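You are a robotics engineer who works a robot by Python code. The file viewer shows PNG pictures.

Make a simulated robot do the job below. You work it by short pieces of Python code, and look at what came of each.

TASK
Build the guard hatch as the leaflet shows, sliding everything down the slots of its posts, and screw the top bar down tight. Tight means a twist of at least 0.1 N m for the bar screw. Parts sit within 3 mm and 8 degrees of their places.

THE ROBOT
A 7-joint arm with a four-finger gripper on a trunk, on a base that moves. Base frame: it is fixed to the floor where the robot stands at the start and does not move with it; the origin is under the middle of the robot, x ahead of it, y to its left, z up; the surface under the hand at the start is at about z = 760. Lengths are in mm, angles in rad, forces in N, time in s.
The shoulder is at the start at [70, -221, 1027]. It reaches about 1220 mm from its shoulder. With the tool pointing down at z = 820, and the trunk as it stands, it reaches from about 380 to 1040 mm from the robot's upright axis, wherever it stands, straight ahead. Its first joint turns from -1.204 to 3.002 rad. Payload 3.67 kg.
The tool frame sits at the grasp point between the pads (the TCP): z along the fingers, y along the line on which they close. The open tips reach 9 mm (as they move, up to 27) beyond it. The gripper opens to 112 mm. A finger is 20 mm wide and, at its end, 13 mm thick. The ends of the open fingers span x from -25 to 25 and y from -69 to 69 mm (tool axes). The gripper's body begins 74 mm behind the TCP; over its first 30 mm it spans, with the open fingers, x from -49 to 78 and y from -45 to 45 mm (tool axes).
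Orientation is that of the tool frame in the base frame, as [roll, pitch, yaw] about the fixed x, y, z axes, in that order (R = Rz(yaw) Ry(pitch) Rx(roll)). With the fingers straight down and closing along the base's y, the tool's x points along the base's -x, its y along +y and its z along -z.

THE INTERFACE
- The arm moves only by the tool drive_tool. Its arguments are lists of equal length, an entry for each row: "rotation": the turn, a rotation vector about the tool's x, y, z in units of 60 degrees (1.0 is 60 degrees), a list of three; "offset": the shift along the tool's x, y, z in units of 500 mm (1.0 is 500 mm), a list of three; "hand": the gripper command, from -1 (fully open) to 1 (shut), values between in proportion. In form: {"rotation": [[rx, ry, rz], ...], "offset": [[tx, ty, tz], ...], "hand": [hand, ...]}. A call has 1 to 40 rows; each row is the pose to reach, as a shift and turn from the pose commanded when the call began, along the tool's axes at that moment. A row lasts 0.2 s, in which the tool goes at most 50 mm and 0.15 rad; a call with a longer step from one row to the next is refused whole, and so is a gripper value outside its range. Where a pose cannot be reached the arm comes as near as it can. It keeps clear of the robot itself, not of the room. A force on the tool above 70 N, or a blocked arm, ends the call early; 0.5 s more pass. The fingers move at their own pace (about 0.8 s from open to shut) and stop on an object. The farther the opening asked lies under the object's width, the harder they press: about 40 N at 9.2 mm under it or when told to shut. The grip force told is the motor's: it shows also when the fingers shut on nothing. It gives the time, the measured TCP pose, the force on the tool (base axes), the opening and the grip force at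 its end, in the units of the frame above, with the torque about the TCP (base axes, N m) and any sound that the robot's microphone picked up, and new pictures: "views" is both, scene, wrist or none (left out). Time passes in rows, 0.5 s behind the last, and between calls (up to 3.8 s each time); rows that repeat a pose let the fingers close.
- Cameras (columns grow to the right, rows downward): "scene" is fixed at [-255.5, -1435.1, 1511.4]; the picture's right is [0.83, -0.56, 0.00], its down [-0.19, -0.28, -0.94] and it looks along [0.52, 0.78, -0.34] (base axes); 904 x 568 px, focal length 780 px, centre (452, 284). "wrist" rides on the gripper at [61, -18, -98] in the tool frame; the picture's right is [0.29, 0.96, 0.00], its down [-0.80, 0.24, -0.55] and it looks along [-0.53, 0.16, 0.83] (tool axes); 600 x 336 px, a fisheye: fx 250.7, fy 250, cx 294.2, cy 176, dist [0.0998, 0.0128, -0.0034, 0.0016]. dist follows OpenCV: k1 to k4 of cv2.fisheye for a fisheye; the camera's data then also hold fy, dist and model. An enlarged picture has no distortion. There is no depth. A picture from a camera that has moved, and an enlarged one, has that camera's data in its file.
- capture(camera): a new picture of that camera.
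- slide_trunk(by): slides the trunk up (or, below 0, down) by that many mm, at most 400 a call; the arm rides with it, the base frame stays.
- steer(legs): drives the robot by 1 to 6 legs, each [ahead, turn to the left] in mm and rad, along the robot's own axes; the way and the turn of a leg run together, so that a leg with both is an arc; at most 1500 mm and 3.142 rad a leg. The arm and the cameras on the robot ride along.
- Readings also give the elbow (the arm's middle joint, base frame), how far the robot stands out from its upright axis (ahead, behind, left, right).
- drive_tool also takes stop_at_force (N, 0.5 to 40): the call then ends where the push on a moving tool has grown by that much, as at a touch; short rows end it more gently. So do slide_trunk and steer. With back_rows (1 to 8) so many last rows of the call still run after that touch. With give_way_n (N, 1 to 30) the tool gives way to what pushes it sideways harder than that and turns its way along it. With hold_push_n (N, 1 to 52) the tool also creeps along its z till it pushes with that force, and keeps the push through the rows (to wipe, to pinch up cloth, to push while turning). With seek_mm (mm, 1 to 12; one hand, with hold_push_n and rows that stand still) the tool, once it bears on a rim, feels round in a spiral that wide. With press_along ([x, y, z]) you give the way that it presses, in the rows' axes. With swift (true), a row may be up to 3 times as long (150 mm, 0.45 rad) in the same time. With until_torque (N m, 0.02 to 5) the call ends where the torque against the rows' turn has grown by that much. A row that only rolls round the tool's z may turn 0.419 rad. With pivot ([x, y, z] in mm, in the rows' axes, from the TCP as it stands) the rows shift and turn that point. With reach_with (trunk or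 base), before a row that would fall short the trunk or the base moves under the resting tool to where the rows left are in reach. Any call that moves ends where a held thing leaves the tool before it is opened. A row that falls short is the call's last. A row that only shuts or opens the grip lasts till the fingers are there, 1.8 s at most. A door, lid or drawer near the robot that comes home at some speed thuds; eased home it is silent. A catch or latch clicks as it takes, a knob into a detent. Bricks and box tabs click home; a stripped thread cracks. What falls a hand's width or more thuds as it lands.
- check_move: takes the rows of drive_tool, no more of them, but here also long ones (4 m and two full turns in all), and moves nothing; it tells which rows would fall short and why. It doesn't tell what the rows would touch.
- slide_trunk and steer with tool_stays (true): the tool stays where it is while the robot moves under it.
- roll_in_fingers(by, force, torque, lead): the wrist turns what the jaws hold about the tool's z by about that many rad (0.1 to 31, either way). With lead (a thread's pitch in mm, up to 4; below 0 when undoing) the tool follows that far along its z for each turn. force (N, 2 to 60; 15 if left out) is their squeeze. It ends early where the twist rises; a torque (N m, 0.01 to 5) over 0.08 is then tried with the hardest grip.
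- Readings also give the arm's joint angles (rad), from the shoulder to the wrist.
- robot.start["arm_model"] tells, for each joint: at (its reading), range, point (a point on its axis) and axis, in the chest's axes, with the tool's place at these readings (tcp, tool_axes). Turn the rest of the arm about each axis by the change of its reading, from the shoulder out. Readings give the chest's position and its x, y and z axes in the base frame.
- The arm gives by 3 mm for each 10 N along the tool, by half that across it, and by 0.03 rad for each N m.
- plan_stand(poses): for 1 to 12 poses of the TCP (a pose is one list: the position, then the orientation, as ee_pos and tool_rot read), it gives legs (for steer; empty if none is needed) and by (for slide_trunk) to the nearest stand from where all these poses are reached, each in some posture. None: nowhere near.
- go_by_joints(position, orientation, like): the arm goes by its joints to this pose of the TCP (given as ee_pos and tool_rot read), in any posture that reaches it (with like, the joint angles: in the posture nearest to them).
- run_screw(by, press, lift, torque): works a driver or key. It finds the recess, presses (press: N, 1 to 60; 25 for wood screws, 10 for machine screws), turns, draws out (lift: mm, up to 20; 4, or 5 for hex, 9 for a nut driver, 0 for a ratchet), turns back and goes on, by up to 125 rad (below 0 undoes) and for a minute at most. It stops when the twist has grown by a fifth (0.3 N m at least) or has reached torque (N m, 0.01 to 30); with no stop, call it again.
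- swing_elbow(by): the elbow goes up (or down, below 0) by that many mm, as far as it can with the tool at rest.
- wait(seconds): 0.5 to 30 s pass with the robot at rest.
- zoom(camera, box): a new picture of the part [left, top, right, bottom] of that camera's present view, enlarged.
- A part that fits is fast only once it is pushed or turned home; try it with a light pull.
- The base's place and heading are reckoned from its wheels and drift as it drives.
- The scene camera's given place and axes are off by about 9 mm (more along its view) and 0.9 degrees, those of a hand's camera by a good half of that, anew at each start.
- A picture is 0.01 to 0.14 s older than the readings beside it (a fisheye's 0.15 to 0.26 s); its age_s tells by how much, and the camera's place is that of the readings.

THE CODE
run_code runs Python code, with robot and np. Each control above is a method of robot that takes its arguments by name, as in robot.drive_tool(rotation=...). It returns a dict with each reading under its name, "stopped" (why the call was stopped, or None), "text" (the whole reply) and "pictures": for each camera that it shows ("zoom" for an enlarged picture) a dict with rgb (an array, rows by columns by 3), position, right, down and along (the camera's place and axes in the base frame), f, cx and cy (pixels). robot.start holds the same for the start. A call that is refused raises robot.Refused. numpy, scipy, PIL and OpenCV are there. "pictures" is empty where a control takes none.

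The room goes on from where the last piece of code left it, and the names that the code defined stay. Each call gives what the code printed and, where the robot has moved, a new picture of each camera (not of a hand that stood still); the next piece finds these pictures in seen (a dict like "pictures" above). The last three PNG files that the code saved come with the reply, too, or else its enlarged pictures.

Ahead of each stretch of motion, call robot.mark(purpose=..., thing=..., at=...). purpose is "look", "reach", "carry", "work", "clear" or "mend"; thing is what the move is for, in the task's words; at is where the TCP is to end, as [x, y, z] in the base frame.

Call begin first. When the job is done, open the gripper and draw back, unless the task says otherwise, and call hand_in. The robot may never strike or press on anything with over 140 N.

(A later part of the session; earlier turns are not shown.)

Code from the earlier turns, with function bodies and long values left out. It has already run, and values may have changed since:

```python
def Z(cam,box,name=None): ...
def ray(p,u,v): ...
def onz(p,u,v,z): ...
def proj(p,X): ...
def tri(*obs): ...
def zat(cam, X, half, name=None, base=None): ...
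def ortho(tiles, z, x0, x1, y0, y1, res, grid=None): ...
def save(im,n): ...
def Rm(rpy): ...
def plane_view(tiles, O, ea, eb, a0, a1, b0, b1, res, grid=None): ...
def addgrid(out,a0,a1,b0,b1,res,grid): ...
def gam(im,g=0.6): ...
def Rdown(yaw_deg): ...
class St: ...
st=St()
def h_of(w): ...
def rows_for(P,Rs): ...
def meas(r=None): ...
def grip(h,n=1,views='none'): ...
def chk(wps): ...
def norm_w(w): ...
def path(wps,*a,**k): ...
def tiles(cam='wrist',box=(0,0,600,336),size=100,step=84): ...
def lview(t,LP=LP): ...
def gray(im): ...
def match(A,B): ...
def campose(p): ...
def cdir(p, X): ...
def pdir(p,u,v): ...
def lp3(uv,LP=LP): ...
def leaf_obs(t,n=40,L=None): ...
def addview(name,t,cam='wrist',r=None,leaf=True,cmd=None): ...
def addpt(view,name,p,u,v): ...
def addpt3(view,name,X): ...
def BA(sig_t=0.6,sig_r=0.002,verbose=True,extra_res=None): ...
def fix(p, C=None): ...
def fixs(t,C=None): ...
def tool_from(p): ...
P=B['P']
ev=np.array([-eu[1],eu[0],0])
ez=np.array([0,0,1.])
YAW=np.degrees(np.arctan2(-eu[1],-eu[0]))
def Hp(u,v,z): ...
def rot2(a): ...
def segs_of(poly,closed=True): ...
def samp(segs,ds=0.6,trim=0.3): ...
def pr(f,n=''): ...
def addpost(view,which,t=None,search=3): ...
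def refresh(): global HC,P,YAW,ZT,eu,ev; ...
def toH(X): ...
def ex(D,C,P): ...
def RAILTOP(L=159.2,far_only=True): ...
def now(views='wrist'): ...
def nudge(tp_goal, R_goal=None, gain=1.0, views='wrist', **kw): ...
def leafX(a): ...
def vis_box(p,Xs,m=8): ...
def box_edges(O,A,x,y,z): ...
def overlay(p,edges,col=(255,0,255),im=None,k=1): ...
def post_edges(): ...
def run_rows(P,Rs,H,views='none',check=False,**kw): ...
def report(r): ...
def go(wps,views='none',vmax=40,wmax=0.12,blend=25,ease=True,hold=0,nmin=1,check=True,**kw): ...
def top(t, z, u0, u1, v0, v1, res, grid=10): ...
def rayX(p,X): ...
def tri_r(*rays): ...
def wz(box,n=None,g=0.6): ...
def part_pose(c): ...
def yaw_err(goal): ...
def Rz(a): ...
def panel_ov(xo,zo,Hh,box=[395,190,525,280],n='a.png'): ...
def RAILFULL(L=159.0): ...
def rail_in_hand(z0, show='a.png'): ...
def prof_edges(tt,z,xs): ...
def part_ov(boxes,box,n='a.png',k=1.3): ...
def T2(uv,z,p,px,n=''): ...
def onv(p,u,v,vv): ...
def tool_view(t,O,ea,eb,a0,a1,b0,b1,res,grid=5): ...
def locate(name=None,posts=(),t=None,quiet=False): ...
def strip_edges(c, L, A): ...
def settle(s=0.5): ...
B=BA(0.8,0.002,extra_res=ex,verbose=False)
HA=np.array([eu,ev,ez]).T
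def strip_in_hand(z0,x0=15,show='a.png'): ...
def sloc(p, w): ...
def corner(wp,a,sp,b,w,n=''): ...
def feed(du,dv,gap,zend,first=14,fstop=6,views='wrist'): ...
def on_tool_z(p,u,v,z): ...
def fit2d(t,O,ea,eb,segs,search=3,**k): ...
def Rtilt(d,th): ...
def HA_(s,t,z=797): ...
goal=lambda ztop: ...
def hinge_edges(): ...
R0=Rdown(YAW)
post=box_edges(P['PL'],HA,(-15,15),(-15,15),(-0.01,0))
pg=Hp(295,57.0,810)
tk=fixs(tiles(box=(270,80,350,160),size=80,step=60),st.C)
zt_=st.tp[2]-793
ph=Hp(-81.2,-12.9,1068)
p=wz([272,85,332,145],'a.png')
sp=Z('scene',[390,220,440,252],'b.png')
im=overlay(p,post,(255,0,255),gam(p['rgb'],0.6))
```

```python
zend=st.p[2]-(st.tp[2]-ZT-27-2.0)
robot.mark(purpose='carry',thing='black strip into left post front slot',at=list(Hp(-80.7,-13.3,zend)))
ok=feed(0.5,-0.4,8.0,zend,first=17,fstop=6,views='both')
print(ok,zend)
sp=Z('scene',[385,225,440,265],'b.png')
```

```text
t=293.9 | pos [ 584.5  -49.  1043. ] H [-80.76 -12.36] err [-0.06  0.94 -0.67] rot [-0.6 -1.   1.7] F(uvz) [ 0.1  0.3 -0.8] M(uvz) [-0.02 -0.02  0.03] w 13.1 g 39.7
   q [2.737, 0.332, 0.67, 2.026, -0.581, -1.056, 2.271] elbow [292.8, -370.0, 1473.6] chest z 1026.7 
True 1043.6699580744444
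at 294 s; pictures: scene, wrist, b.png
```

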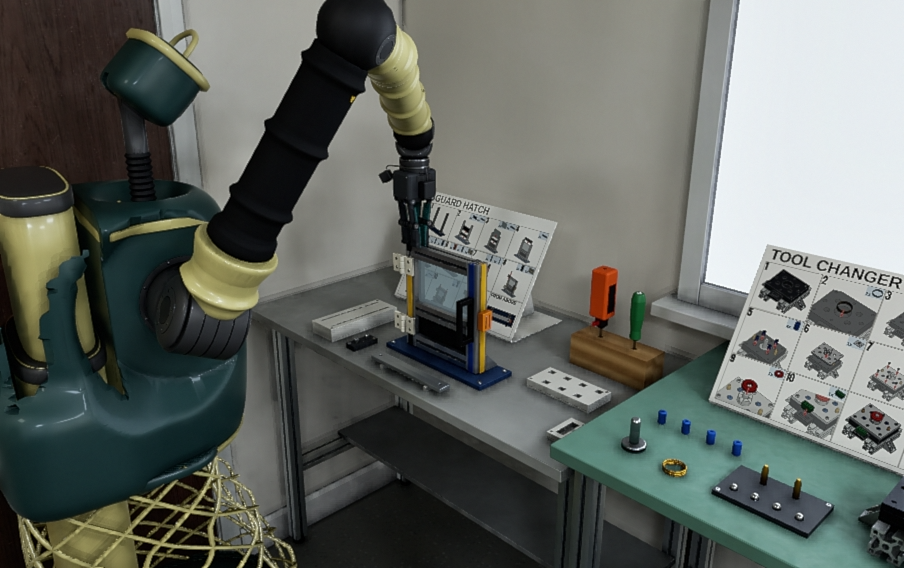

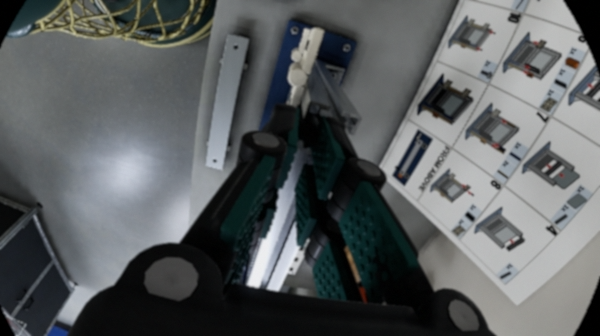

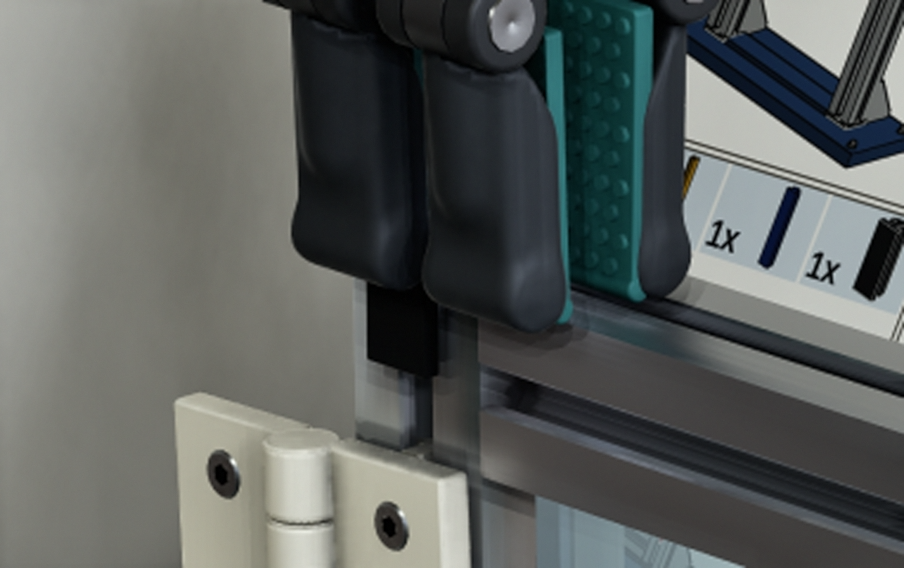

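```python
t=locate('K5')
barT3=fixs(tiles(box=(190,20,270,180)),st.C)
a=wz([215,25,265,75],'a.png');b=wz([195,135,245,185],'b.png')
sb=Z('scene',[365,345,460,405],'c.png')
```

```text
leaflet matches 1479 rms px [0.36 0.42]
vision tool(H) [ -80.4   -12.33 1043.96] | camdata [ -80.42  -13.23 1043.2 ] | ee [ -80.76  -12.36 1043.  ] | cmd [ -80.7   -13.3  1043.67] | rot vs cmd [-0.77  1.48  3.53] rot corr [ 2.15 -0.43 -0.59] rms 0.28
at 294 s; pictures: a.png, b.png, c.png
```

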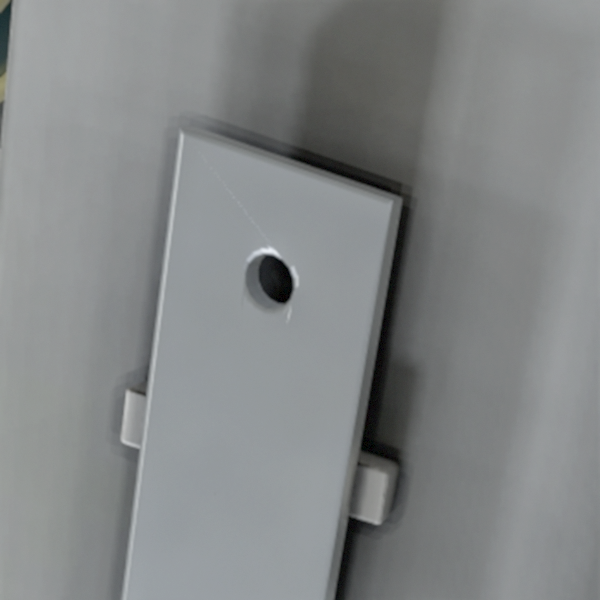

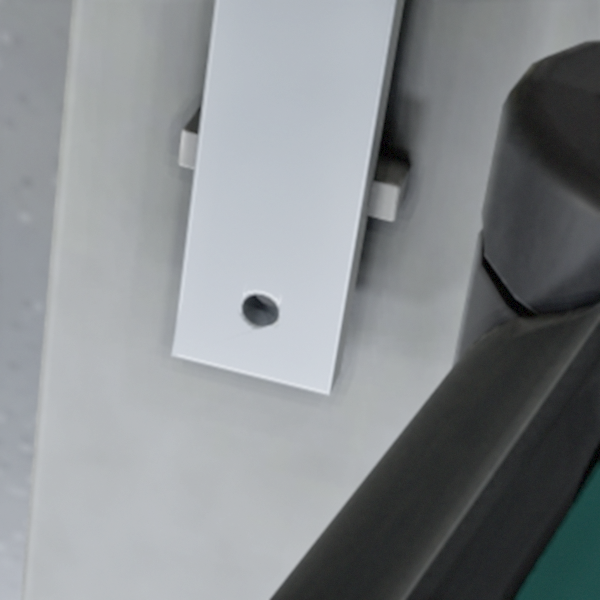

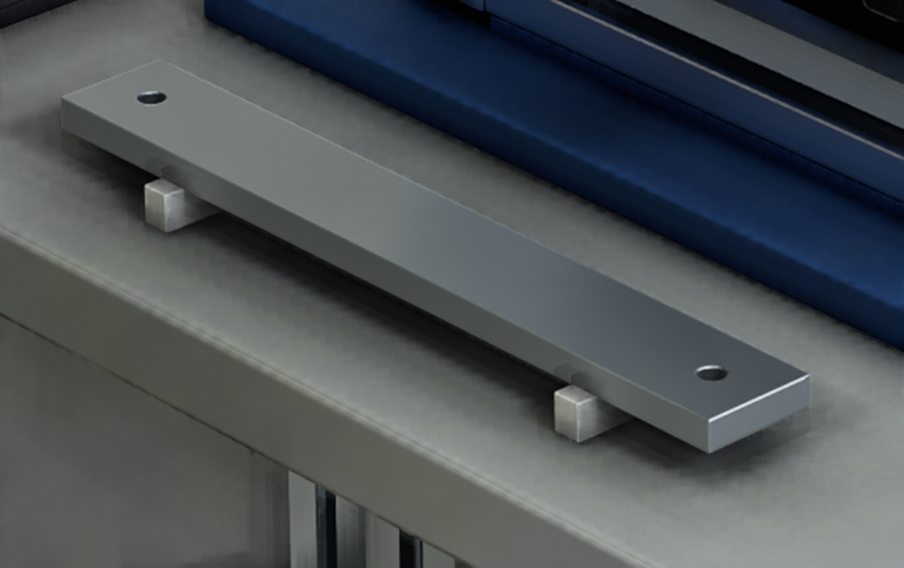

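```python
sbf=fix(sb,B['C']['S'])
def T(n,*o):
    X,e=tri(*o);print(n,toH(X),e);return X
hL=T('hole L',(a,272,279),(sbf,151,97))
hR=T('hole R',(b,260,310),(sbf,711,373))
cLF=T('left front',(a,181,128),(sbf,62,97))
cLB=T('left back',(a,398,197),(sbf,160,60))
cRF=T('right front',(b,172,355),(sbf,709,420))
cRB=T('right back',(b,329,394),(sbf,809,374))
print(np.linalg.norm(hL-hR),np.linalg.norm(cLF-cRF),np.linalg.norm(cLF-cLB),np.linalg.norm(cRF-cRB))
for n,px in (('bottom RF',(709,453)),('support top',(577,404)),('support bottom',(578,443))):
    o,d=ray(sbf,*px); 
    # vertical under the RF corner
    s=((cRF-o)[:2]@d[:2])/(d[:2]@d[:2]);print(n,toH(o+s*d))
```

```text
hole L [ -95.71 -104.54  775.66] [0.1, 0.1]
hole R [  94.48 -104.93  775.86] [0.02, 0.02]
left front [-110.23 -119.49  775.61] [0.0, 0.0]
left back [-110.88  -89.32  774.99] [0.16, 0.16]
right front [ 109.41 -119.74  775.68] [0.05, 0.05]
right back [109.31 -89.98 775.76] [0.07, 0.07]
190.1947067941413 219.64208823182233 30.187958798847664 29.76203804173185
bottom RF [ 109.43 -119.71  767.78]
support top [  90.59 -140.51  779.96]
support bottom [  90.67 -140.41  770.62]
at 294 s; pictures: none, as the robot has not moved
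```

```python
robot.mark(purpose='clear',thing='black strip',at=list(st.p+25*ez))
r=grip(h_of(26),2)
sp=Z('scene',[385,225,440,265],'b.png')
chk([(st.p+25*ez,R0),(Hp(-20,-100,1060),R0),(Hp(-1,-105,825),R0),(Hp(-1,-105,793),R0),(Hp(-1,-105,1060),R0),(Hp(-1,0,1045),R0)])
```

```text
t=294.6 | pos [ 584.5  -48.8 1044.2] H [-80.95 -12.32] err [-0.25  0.98  0.53] rot [1.6 0.  1.7] F(uvz) [-0.3 -0.2  1.7] M(uvz) [ 0.04  0.07 -0.01] w 26.3 g 0.1
   q [2.737, 0.332, 0.67, 2.026, -0.581, -1.054, 2.271] elbow [292.8, -370.0, 1473.6] chest z 1026.8 
every row is in reach
at 295 s; pictures: scene, wrist, b.png
```

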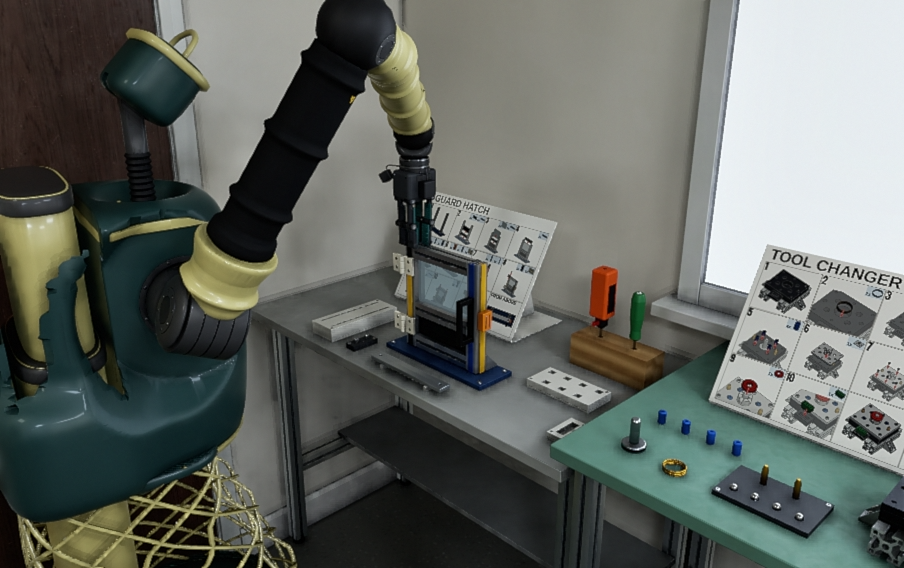

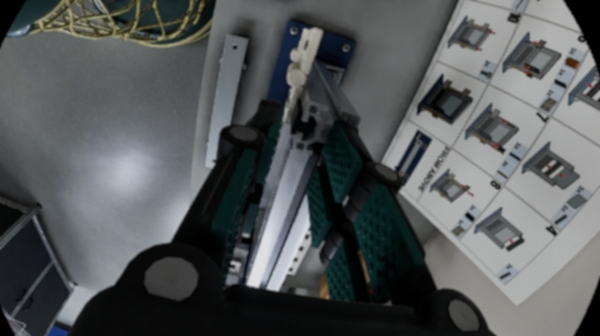

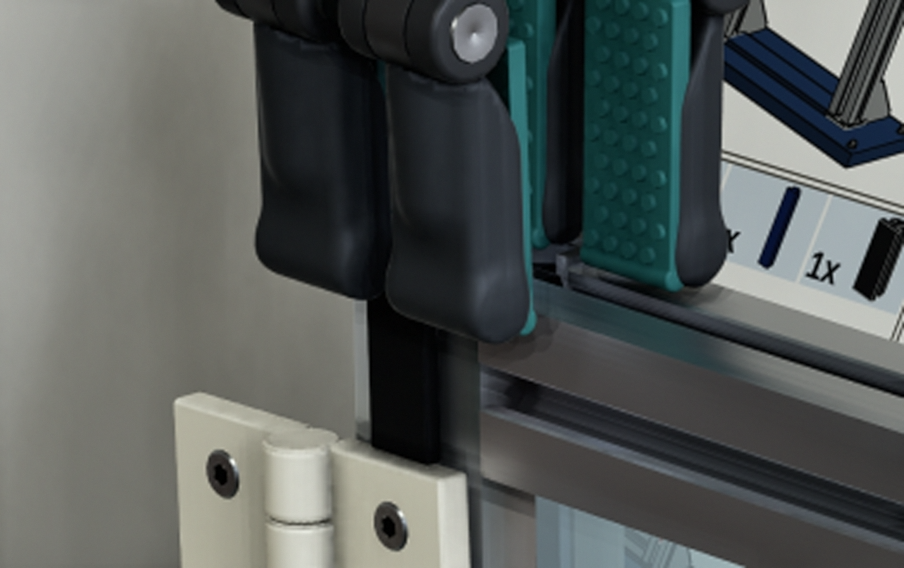

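```python
Rb=Rdown(YAW-0.3)
pk=Hp(-1.2,-105.0,822)
h44=h_of(46)
robot.mark(purpose='reach',thing='top bar',at=list(Hp(-1.2,-105,793)))
r=go([(st.p+22*ez,R0,st.hand),(Hp(-30,-110,1066),Rb,h44),(Hp(-1.2,-108,950),Rb,h44),(pk,Rb,h44)],vmax=38,blend=18,hold=2,views='both')
t=locate('BAR1')
tb=fixs(tiles(box=(230,0,400,300)),st.C)
save(top(tb,775.7,-120,120,-135,-75,0.25,10),'a.png')
sp=Z('scene',[385,225,440,265],'b.png')
```

```text
t=297.6 | pos [ 508.1 -143.5  818.8] H [  -1.05 -104.09] err [ 0.15  0.91 -3.2 ] rot [-2.6 -3.   0.9] F(uvz) [-0.4  0.4 -0.5] M(uvz) [ 0.01 -0.   -0.02] w 46.2 g 0.2
   q [2.543, 0.428, 0.466, 2.372, -1.121, -0.675, 2.613] elbow [368.1, -422.3, 1405.1] chest z 1026.6 
vision tool(H) [  -0.02 -102.79  818.61] | camdata [  -0.02 -102.79  818.61] | ee [  -1.05 -104.09  818.8 ] | cmd [  -1.2 -105.   822. ] | rot vs cmd [-1.   -2.52  2.3 ] rot corr [0. 0. 0.] rms 0.00
at 298 s; pictures: scene, wrist, a.png, b.png
```

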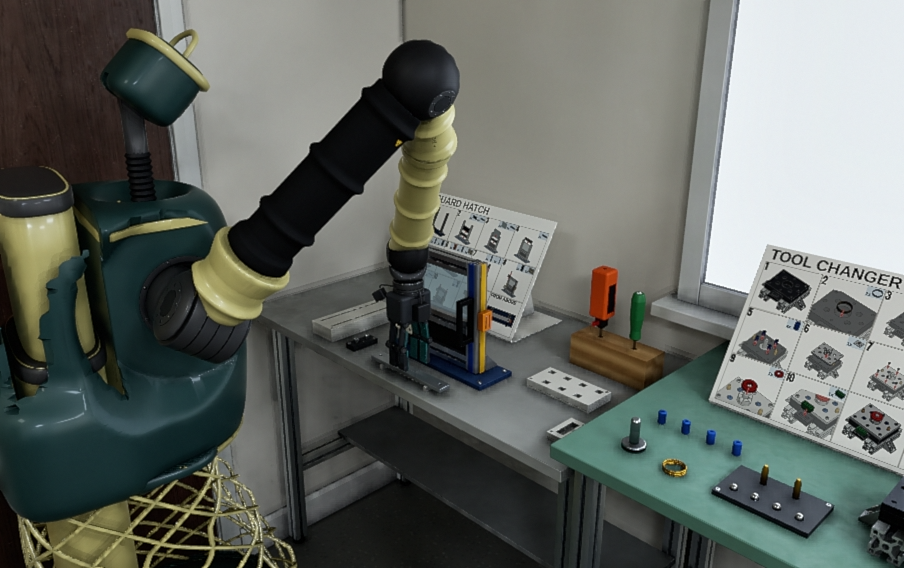

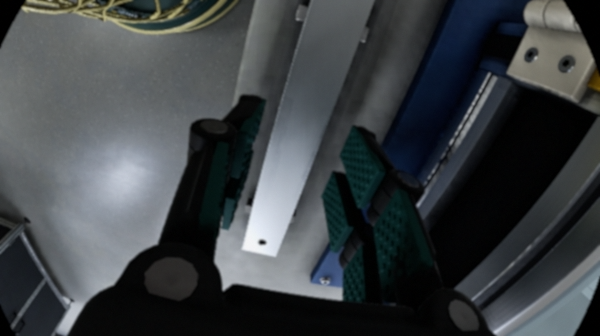

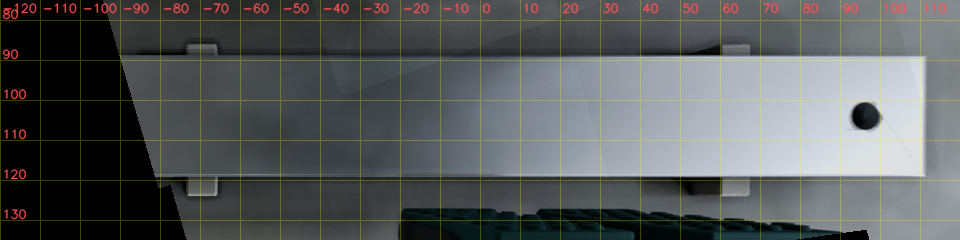

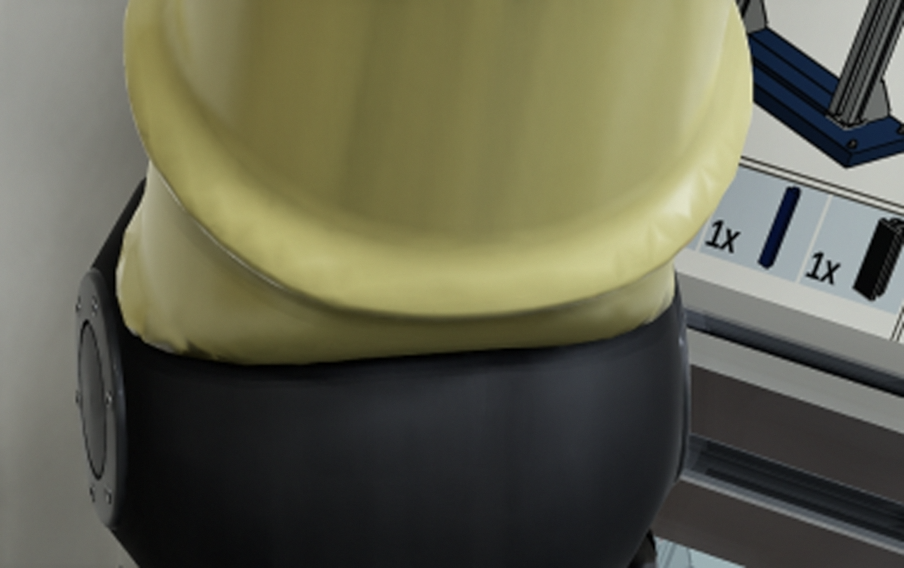

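```python
pg=Hp(-0.8,-105.5,793.2)
robot.mark(purpose='reach',thing='top bar',at=list(pg))
r=go([(pg,Rb,h_of(41))],vmax=12,hold=1)
r=grip(1,1,views='both')
t=locate('BAR2')
tb=fixs(tiles(box=(220,0,400,300)),st.C)
save(top(tb,775.7,-120,120,-135,-75,0.25,10),'a.png')
sp=Z('scene',[380,345,440,390],'b.png')
```

```text
t=299.3 | pos [ 507.9 -142.2  792.4] H [  -2.37 -104.06] err [-1.57  1.44 -0.8 ] rot [-3.6 -3.   1.9] F(uvz) [-0.3  0.5  0.9] M(uvz) [0.02 0.03 0.01] w 40.8 g 0.1
   q [2.499, 0.393, 0.442, 2.372, -1.176, -0.616, 2.656] elbow [388.7, -407.0, 1398.8] chest z 1026.3 
t=299.9 | pos [ 508.  -142.4  792.8] H [  -2.15 -103.99] err [-1.35  1.51 -0.4 ] rot [-3.6 -3.   1.9] F(uvz) [-0.  -0.  -0.1] M(uvz) [ 0.01 -0.    0.03] w 30.2 g 40.0
   q [2.499, 0.393, 0.442, 2.372, -1.175, -0.618, 2.655] elbow [388.7, -406.3, 1399.7] chest z 1026.3 
vision tool(H) [  -1.4  -103.41  791.57] | camdata [  -1.4  -103.41  791.57] | ee [  -2.15 -103.99  792.8 ] | cmd [  -0.8 -105.5  793.2] | rot vs cmd [-3.88 -1.22  4.91] rot corr [0. 0. 0.] rms 0.00
at 300 s; pictures: scene, wrist, a.png, b.png
```

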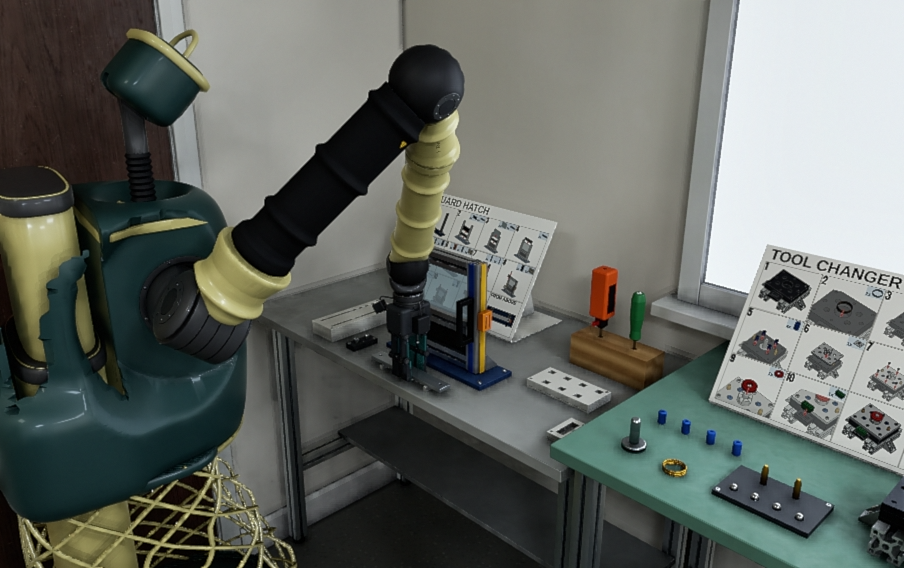

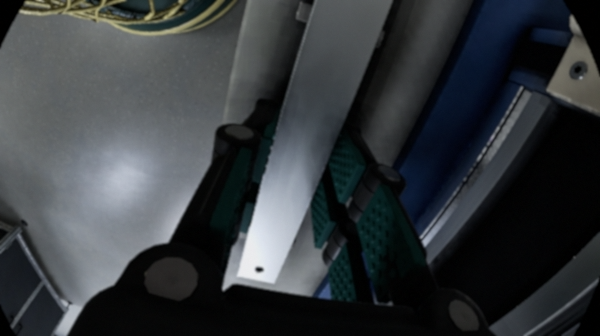

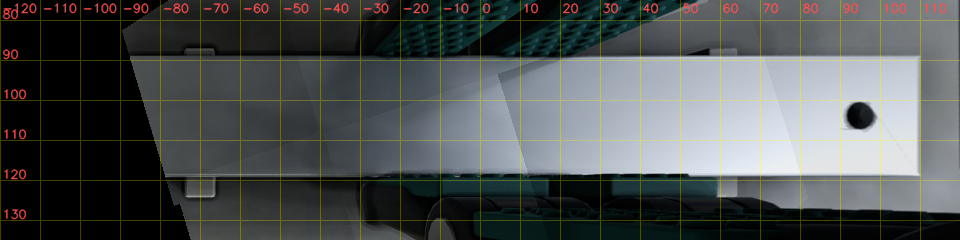

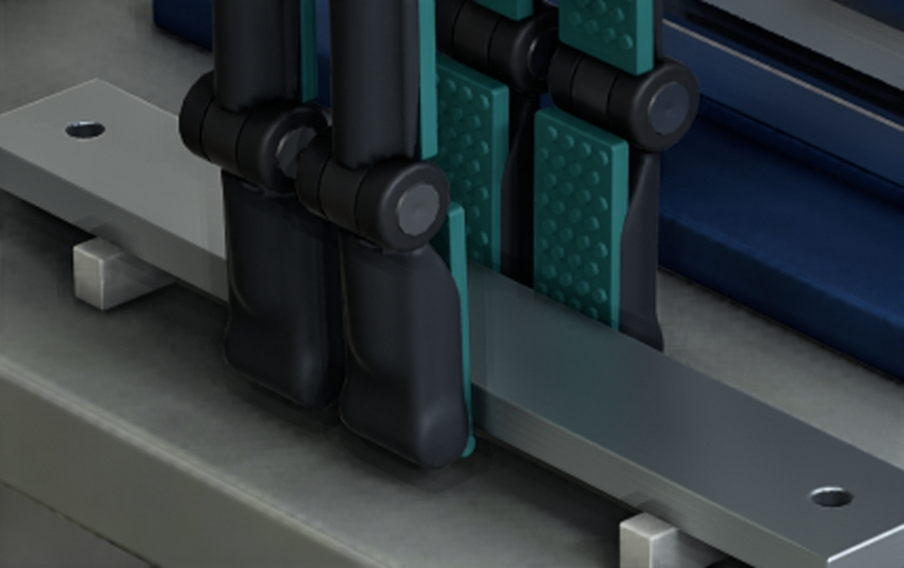

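```python
Rb2=Rdown(YAW-0.25)
ph=Hp(-1.8,-0.5,1045.5)
robot.mark(purpose='carry',thing='top bar',at=list(Hp(-1.8,-0.5,1039)))
r=go([(Hp(-1,-108,900),Rb,1),(Hp(-1.5,-100,1068),Rb2,1),(Hp(-1.8,-0.5,1068),Rb2,1),(ph,Rb2,1)],vmax=36,blend=22,hold=2,views='both')
t=locate('BAR3')
tb=fixs(tiles(box=(220,0,400,300)),st.C)
zb=st.tp[2]-16
save(top(tb,zb,-120,120,-30,30,0.25,10),'a.png')
sL=Z('scene',[395,228,435,256],'b.png')
sR=Z('scene',[455,245,495,273],'c.png')
```

```text
t=303.3 | pos [ 612.1 -124.6 1044.4] H [-1.5   1.61] err [ 0.3   2.11 -1.1 ] rot [-3.6 -3.   1. ] F(uvz) [-0.2  0.  -1.6] M(uvz) [0. 0. 0.] w 30.2 g 39.6
   q [2.648, 0.539, 0.724, 2.009, -0.778, -1.194, 2.307] elbow [311.6, -466.7, 1418.7] chest z 1026.9 
leaflet matches 1248 rms px [0.33 0.4 ]
vision tool(H) [  -0.61    1.14 1042.64] | camdata [  -1.16   -0.3  1043.93] | ee [  -1.5     1.61 1044.4 ] | cmd [  -1.8   -0.5 1045.5] | rot vs cmd [-0.71 -0.22  2.7 ] rot corr [ 1.17 -0.34 -1.27] rms 0.26
at 303 s; pictures: scene, wrist, a.png, b.png, c.png
```

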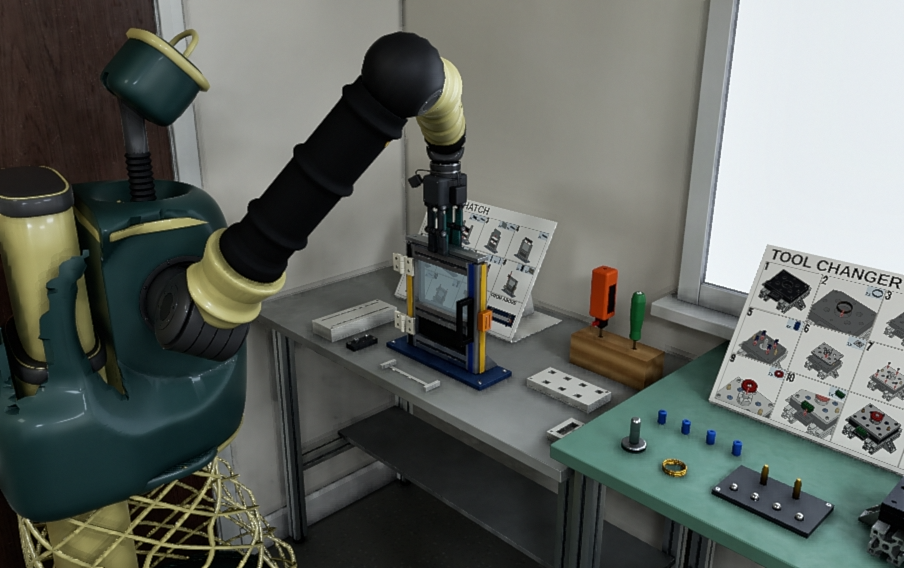

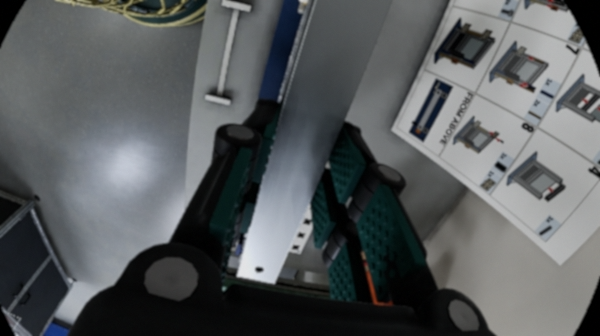

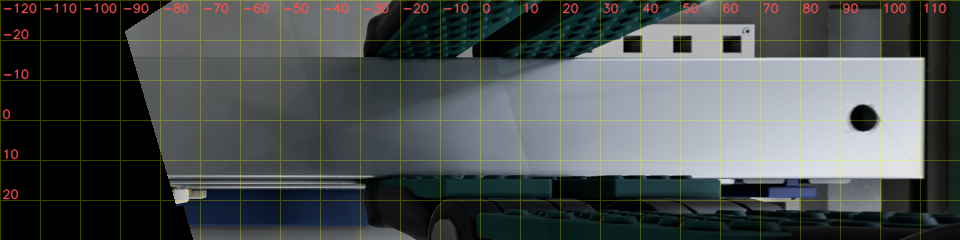

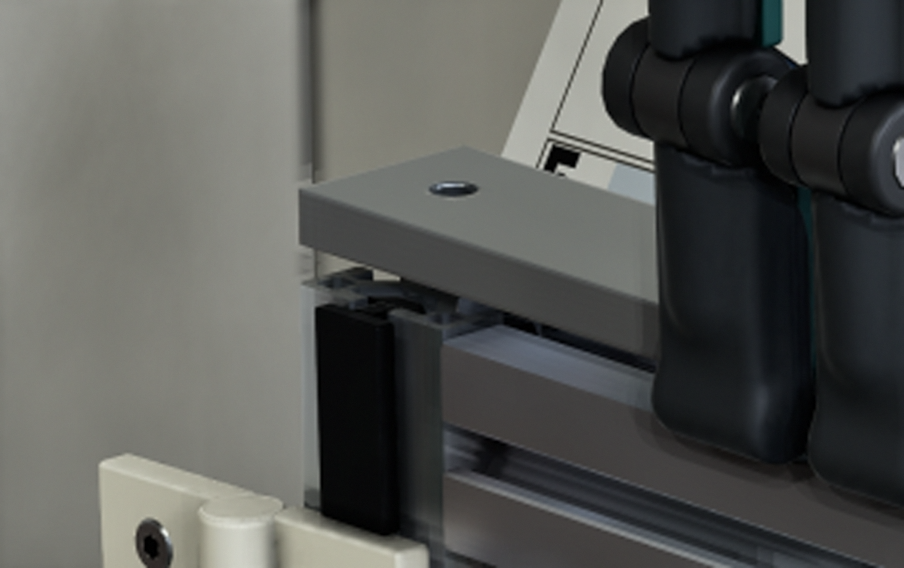

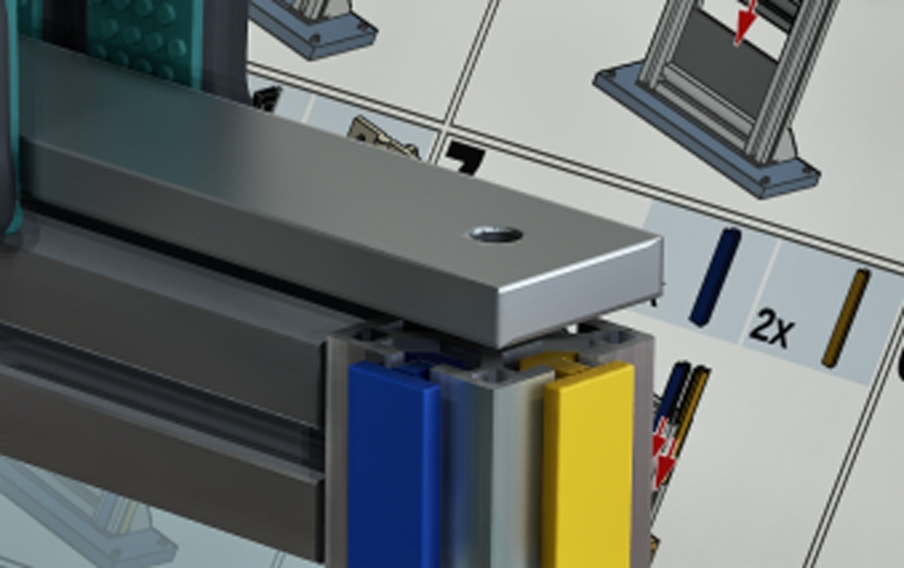

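```python
def lat(sp,w,px):
    s=sloc(sp,w);o,d=ray(s,*px);n=np.cross(d,ez);n/=np.linalg.norm(n)
    tt=((P[w]-o)[:2]@d[:2])/(d[:2]@d[:2]);X=o+tt*d
    print(w,'lateral %.2f along(u,v)'%((X-P[w])@n),HA.T@n,'height %.2f'%(X[2]-ZT));return (X-P[w])@n,(HA.T@n)[:2]
lat(sL,'PL',(454,188));lat(sR,'PR',(497,234))
wh=wz([235,245,285,295],'a.png',0.9)
for w,s,n in (('PL',sL,'b.png'),('PR',sR,'c.png')):
    s2=sloc(s,w);im=overlay(s2,box_edges(P[w],HA,(-15,15),(-15,15),(-0.01,0)),(255,0,255));save(im,n)
```

```text
PL lateral 0.79 along(u,v) [0.66 0.75 0.  ] height 13.64
PR lateral 0.85 along(u,v) [0.72 0.69 0.  ] height 13.46
at 303 s; pictures: a.png, b.png, c.png
```

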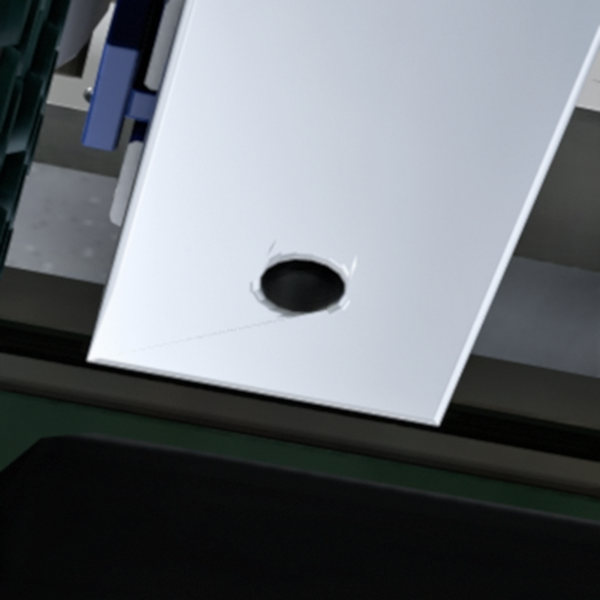

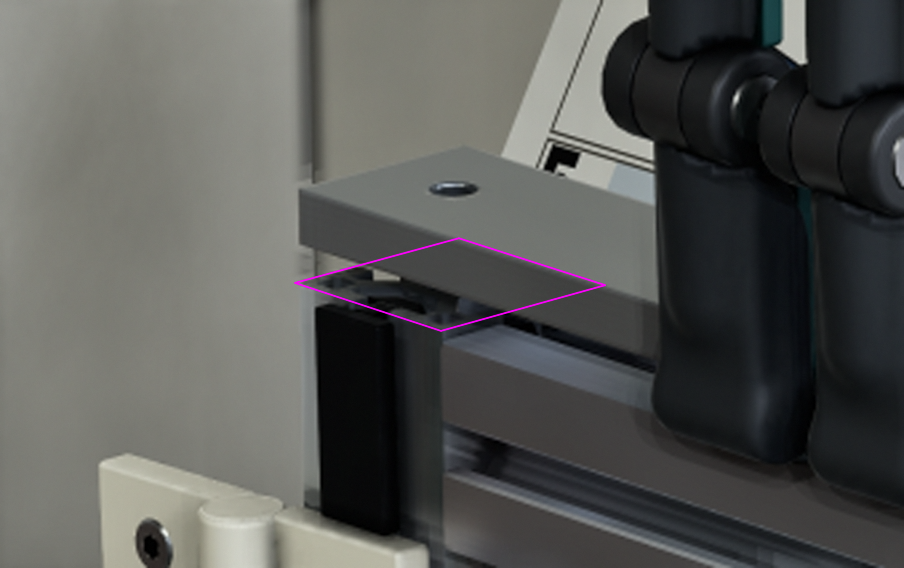

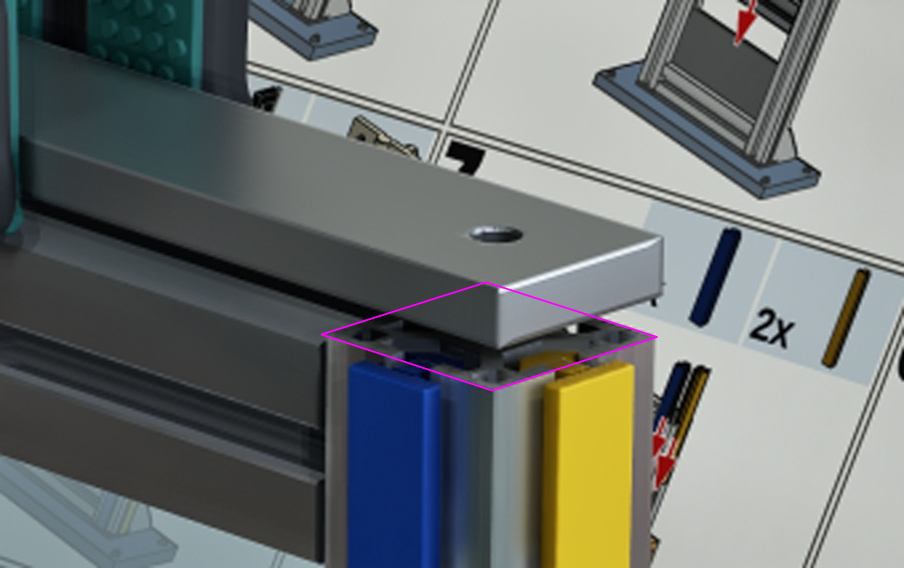

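```python
for n,px,z in (('post front edge',(111,205),ZT),('post front edge',(120,155),ZT),('post front edge',(147,70),ZT),('post front edge',(158,20),ZT),('post right end',(114,225),ZT),('post left end?',(165,0),ZT),('bar front top corner',(87,359),ZT+13.6),('bar front edge',(184,10),ZT+13.6),('bar back corner',(441,427),ZT+13.6),('hole',(303,286),ZT+13.6)):
    print(n,toH(onz(wh,*px,z)))
im=overlay(wh,box_edges(P['PR'],HA,(-15,15),(-15,15),(-0.01,0)),(255,0,255));save(im,'a.png')
w2=wz([238,240,262,276]);im=overlay(w2,box_edges(P['PR'],HA,(-15,15),(-15,15),(-0.01,0)),(255,0,255));save(im,'b.png')
print(toH(st.C[0]))
```

```text
post front edge [ 106.2   -15.49 1014.87]
post front edge [  99.46  -15.84 1014.87]
post front edge [  88.27  -15.48 1014.87]
post front edge [  82.12  -15.66 1014.87]
post right end [ 108.8   -14.79 1014.87]
post left end? [  79.66  -15.53 1014.87]
bar front top corner [ 107.77  -14.46 1028.47]
bar front edge [  64.81  -14.34 1028.47]
bar back corner [ 108.3    15.47 1028.47]
hole [  93.23    0.44 1028.47]
[ -62.37  -18.29 1139.74]
at 303 s; pictures: a.png, b.png
```

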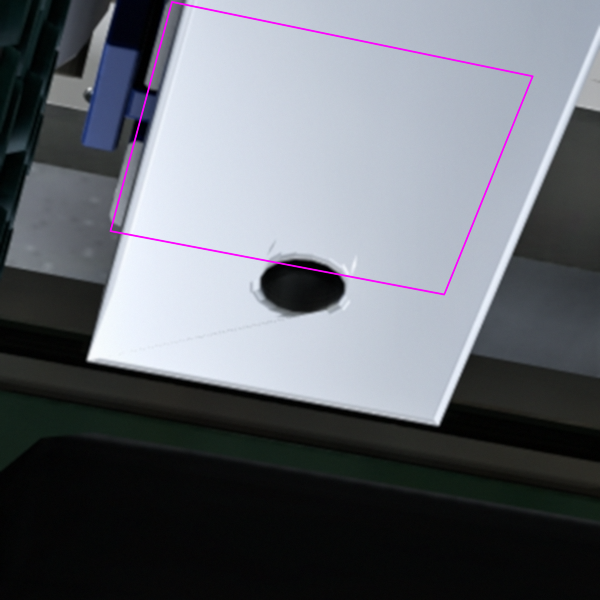

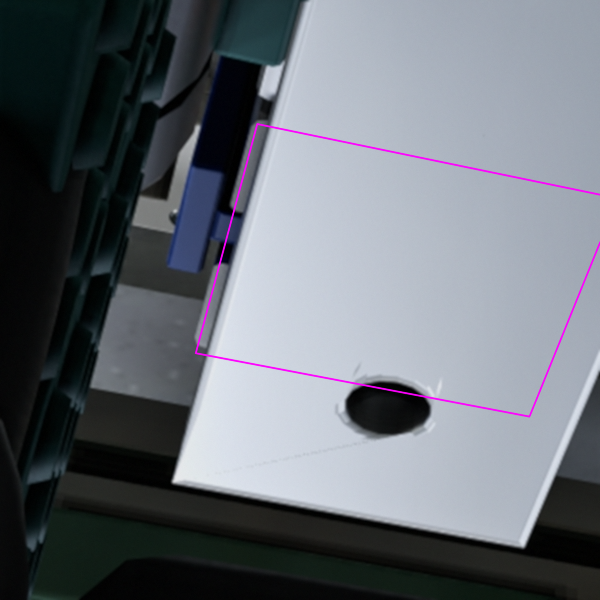

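```python
p_=st.p-0.9*ev
robot.mark(purpose='carry',thing='top bar onto posts',at=list(p_-6.5*ez))
r=go([p_-2*ez,p_-6.6*ez],vmax=1.6,ease=False,blend=0.1,hold=2,stop_at_force=4,views='both')
t=locate('BAR4')
sL=Z('scene',[395,228,435,256],'b.png')
sR=Z('scene',[455,245,495,273],'c.png')
wh=wz([235,245,285,295],'a.png',0.9)
```

```text
t=304.8 | pos [ 610.  -125.2 1041.3] H [-1.27 -0.56] err [0.53 0.84 0.  ] rot [-3.6 -1.   1. ] F(uvz) [-0.6  0.4  0.6] M(uvz) [-0.03  0.05 -0.02] w 30.2 g 39.4
   q [2.649, 0.538, 0.721, 2.014, -0.778, -1.189, 2.307] elbow [307.7, -470.0, 1421.7] chest z 1026.9 ["stopped in row 5: the force on the tool changed by as much as was asked; the commanded pose now lies on the row's line, as far along as the tool got"]
leaflet matches 1255 rms px [0.33 0.45]
vision tool(H) [  -1.06    0.11 1040.93] | camdata [  -1.33   -0.38 1041.15] | ee [  -1.27   -0.56 1041.3 ] | cmd [  -1.8   -1.4 1041.3] | rot vs cmd [-2.57  0.76  2.81] rot corr [ 0.93 -1.92  0.87] rms 0.25
at 305 s; pictures: scene, wrist, b.png, c.png, a.png
```

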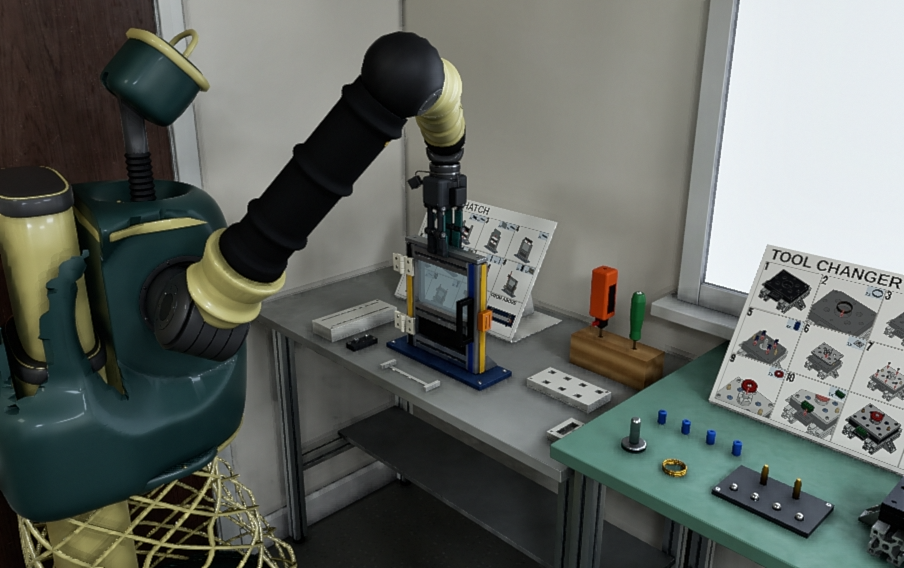

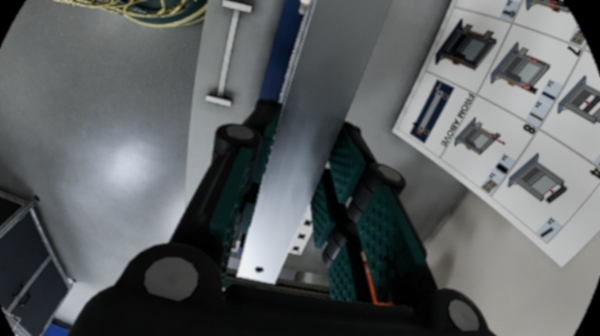

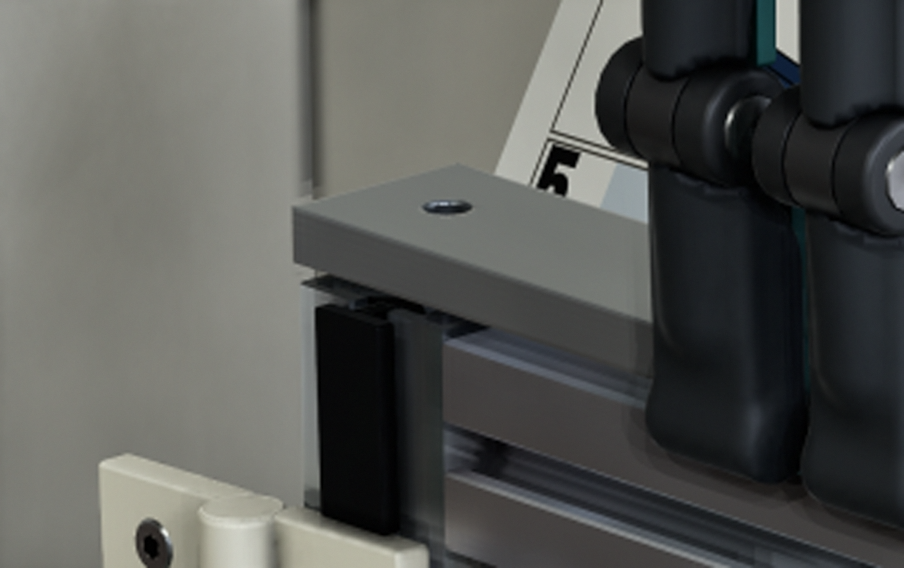

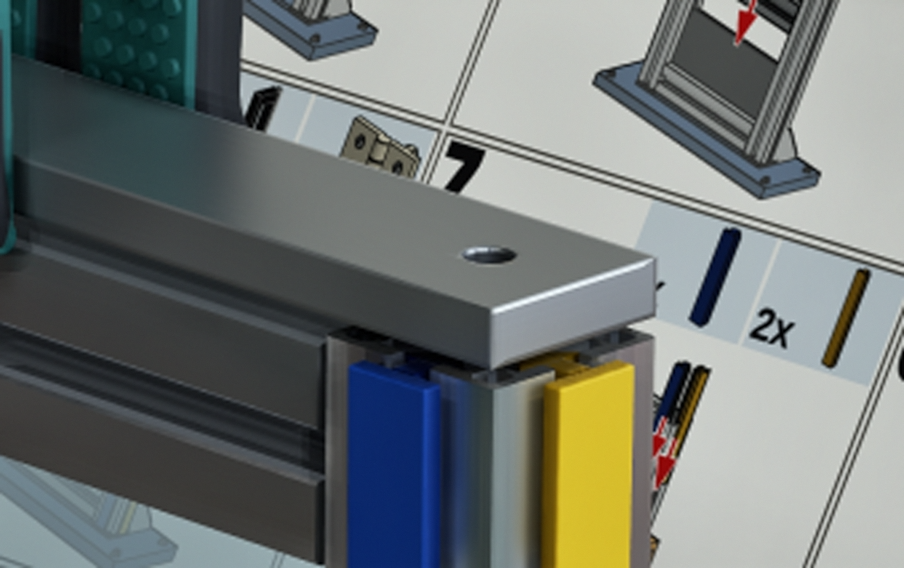

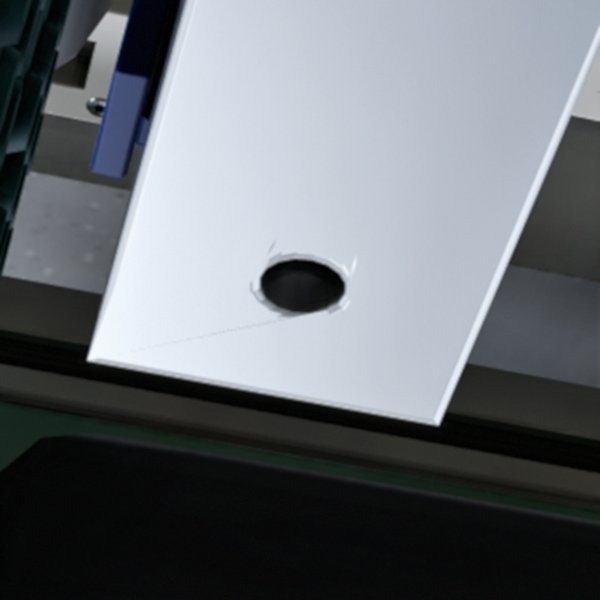

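```python
lat(sL,'PL',(447,207));lat(sR,'PR',(489,255))
print('blue cap corner now',toH(onz(wh,91,173,ZT-1.3)),toH(onz(wh,126,177,ZT-1.3)))
for n,px in (('bar front top corner',(87,359)),('bar front edge',(184,10)),('bar back corner',(441,427)),('hole',(303,286))):
    print(n,toH(onz(wh,*px,ZT+10.7)))
print(toH(st.C[0]))
w3=wz([280,0,340,60],'a.png',0.7)
```

```text
PL lateral -0.20 along(u,v) [0.66 0.75 0.  ] height 10.94
PR lateral -0.12 along(u,v) [0.72 0.69 0.  ] height 10.65
blue cap corner now [ 101.41  -18.88 1013.57] [ 101.04  -15.94 1013.57]
bar front top corner [ 109.01  -15.46 1025.57]
bar front edge [  65.67  -15.35 1025.57]
bar back corner [ 109.46   14.75 1025.57]
hole [  94.31   -0.42 1025.57]
[ -62.71  -19.14 1138.12]
at 305 s; pictures: a.png
```

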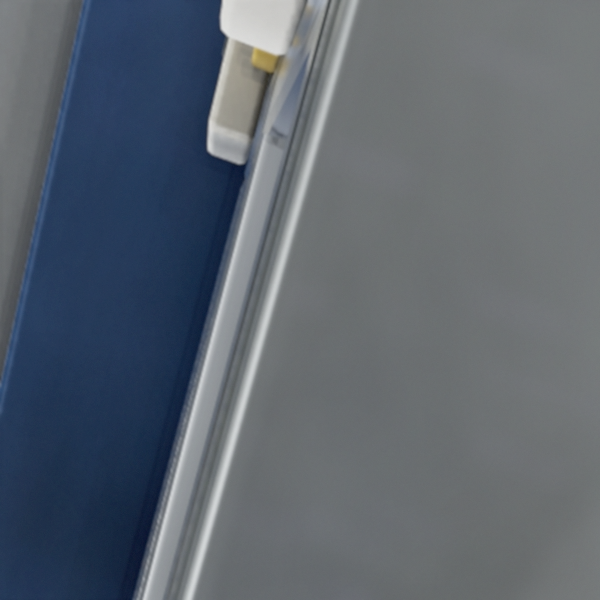

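```python
robot.mark(purpose='clear',thing='top bar',at=list(st.p))
hs=[h_of(w) for w in (24,27.5,31,35,42)]
r=run_rows([st.p.copy()]*5,[st.R.copy()]*5,hs,'both')
sL=Z('scene',[395,228,435,256],'b.png')
sR=Z('scene',[455,245,495,273],'c.png')
t=locate('BAR5')
wh=wz([235,245,285,295],'a.png',0.9)
```

```text
t=306.4 | pos [ 609.2 -125.3 1040.2] H [-1.32 -1.36] err [ 0.48  0.04 -1.1 ] rot [-1.6  0.   4. ] F(uvz) [-0.   0.4  0.1] M(uvz) [-0.01  0.   -0.01] w 42.6 g 0.0
   q [2.651, 0.539, 0.719, 2.018, -0.778, -1.183, 2.309] elbow [310.5, -467.3, 1419.9] chest z 1026.9 
leaflet matches 1197 rms px [0.38 0.43]
vision tool(H) [  -0.89   -0.8  1040.47] | camdata [  -1.25   -1.36 1039.78] | ee [  -1.32   -1.36 1040.2 ] | cmd [  -1.8   -1.4 1041.3] | rot vs cmd [-0.69  1.14  3.57] rot corr [ 1.12  0.19 -1.28] rms 0.28
at 306 s; pictures: scene, wrist, b.png, c.png, a.png
```

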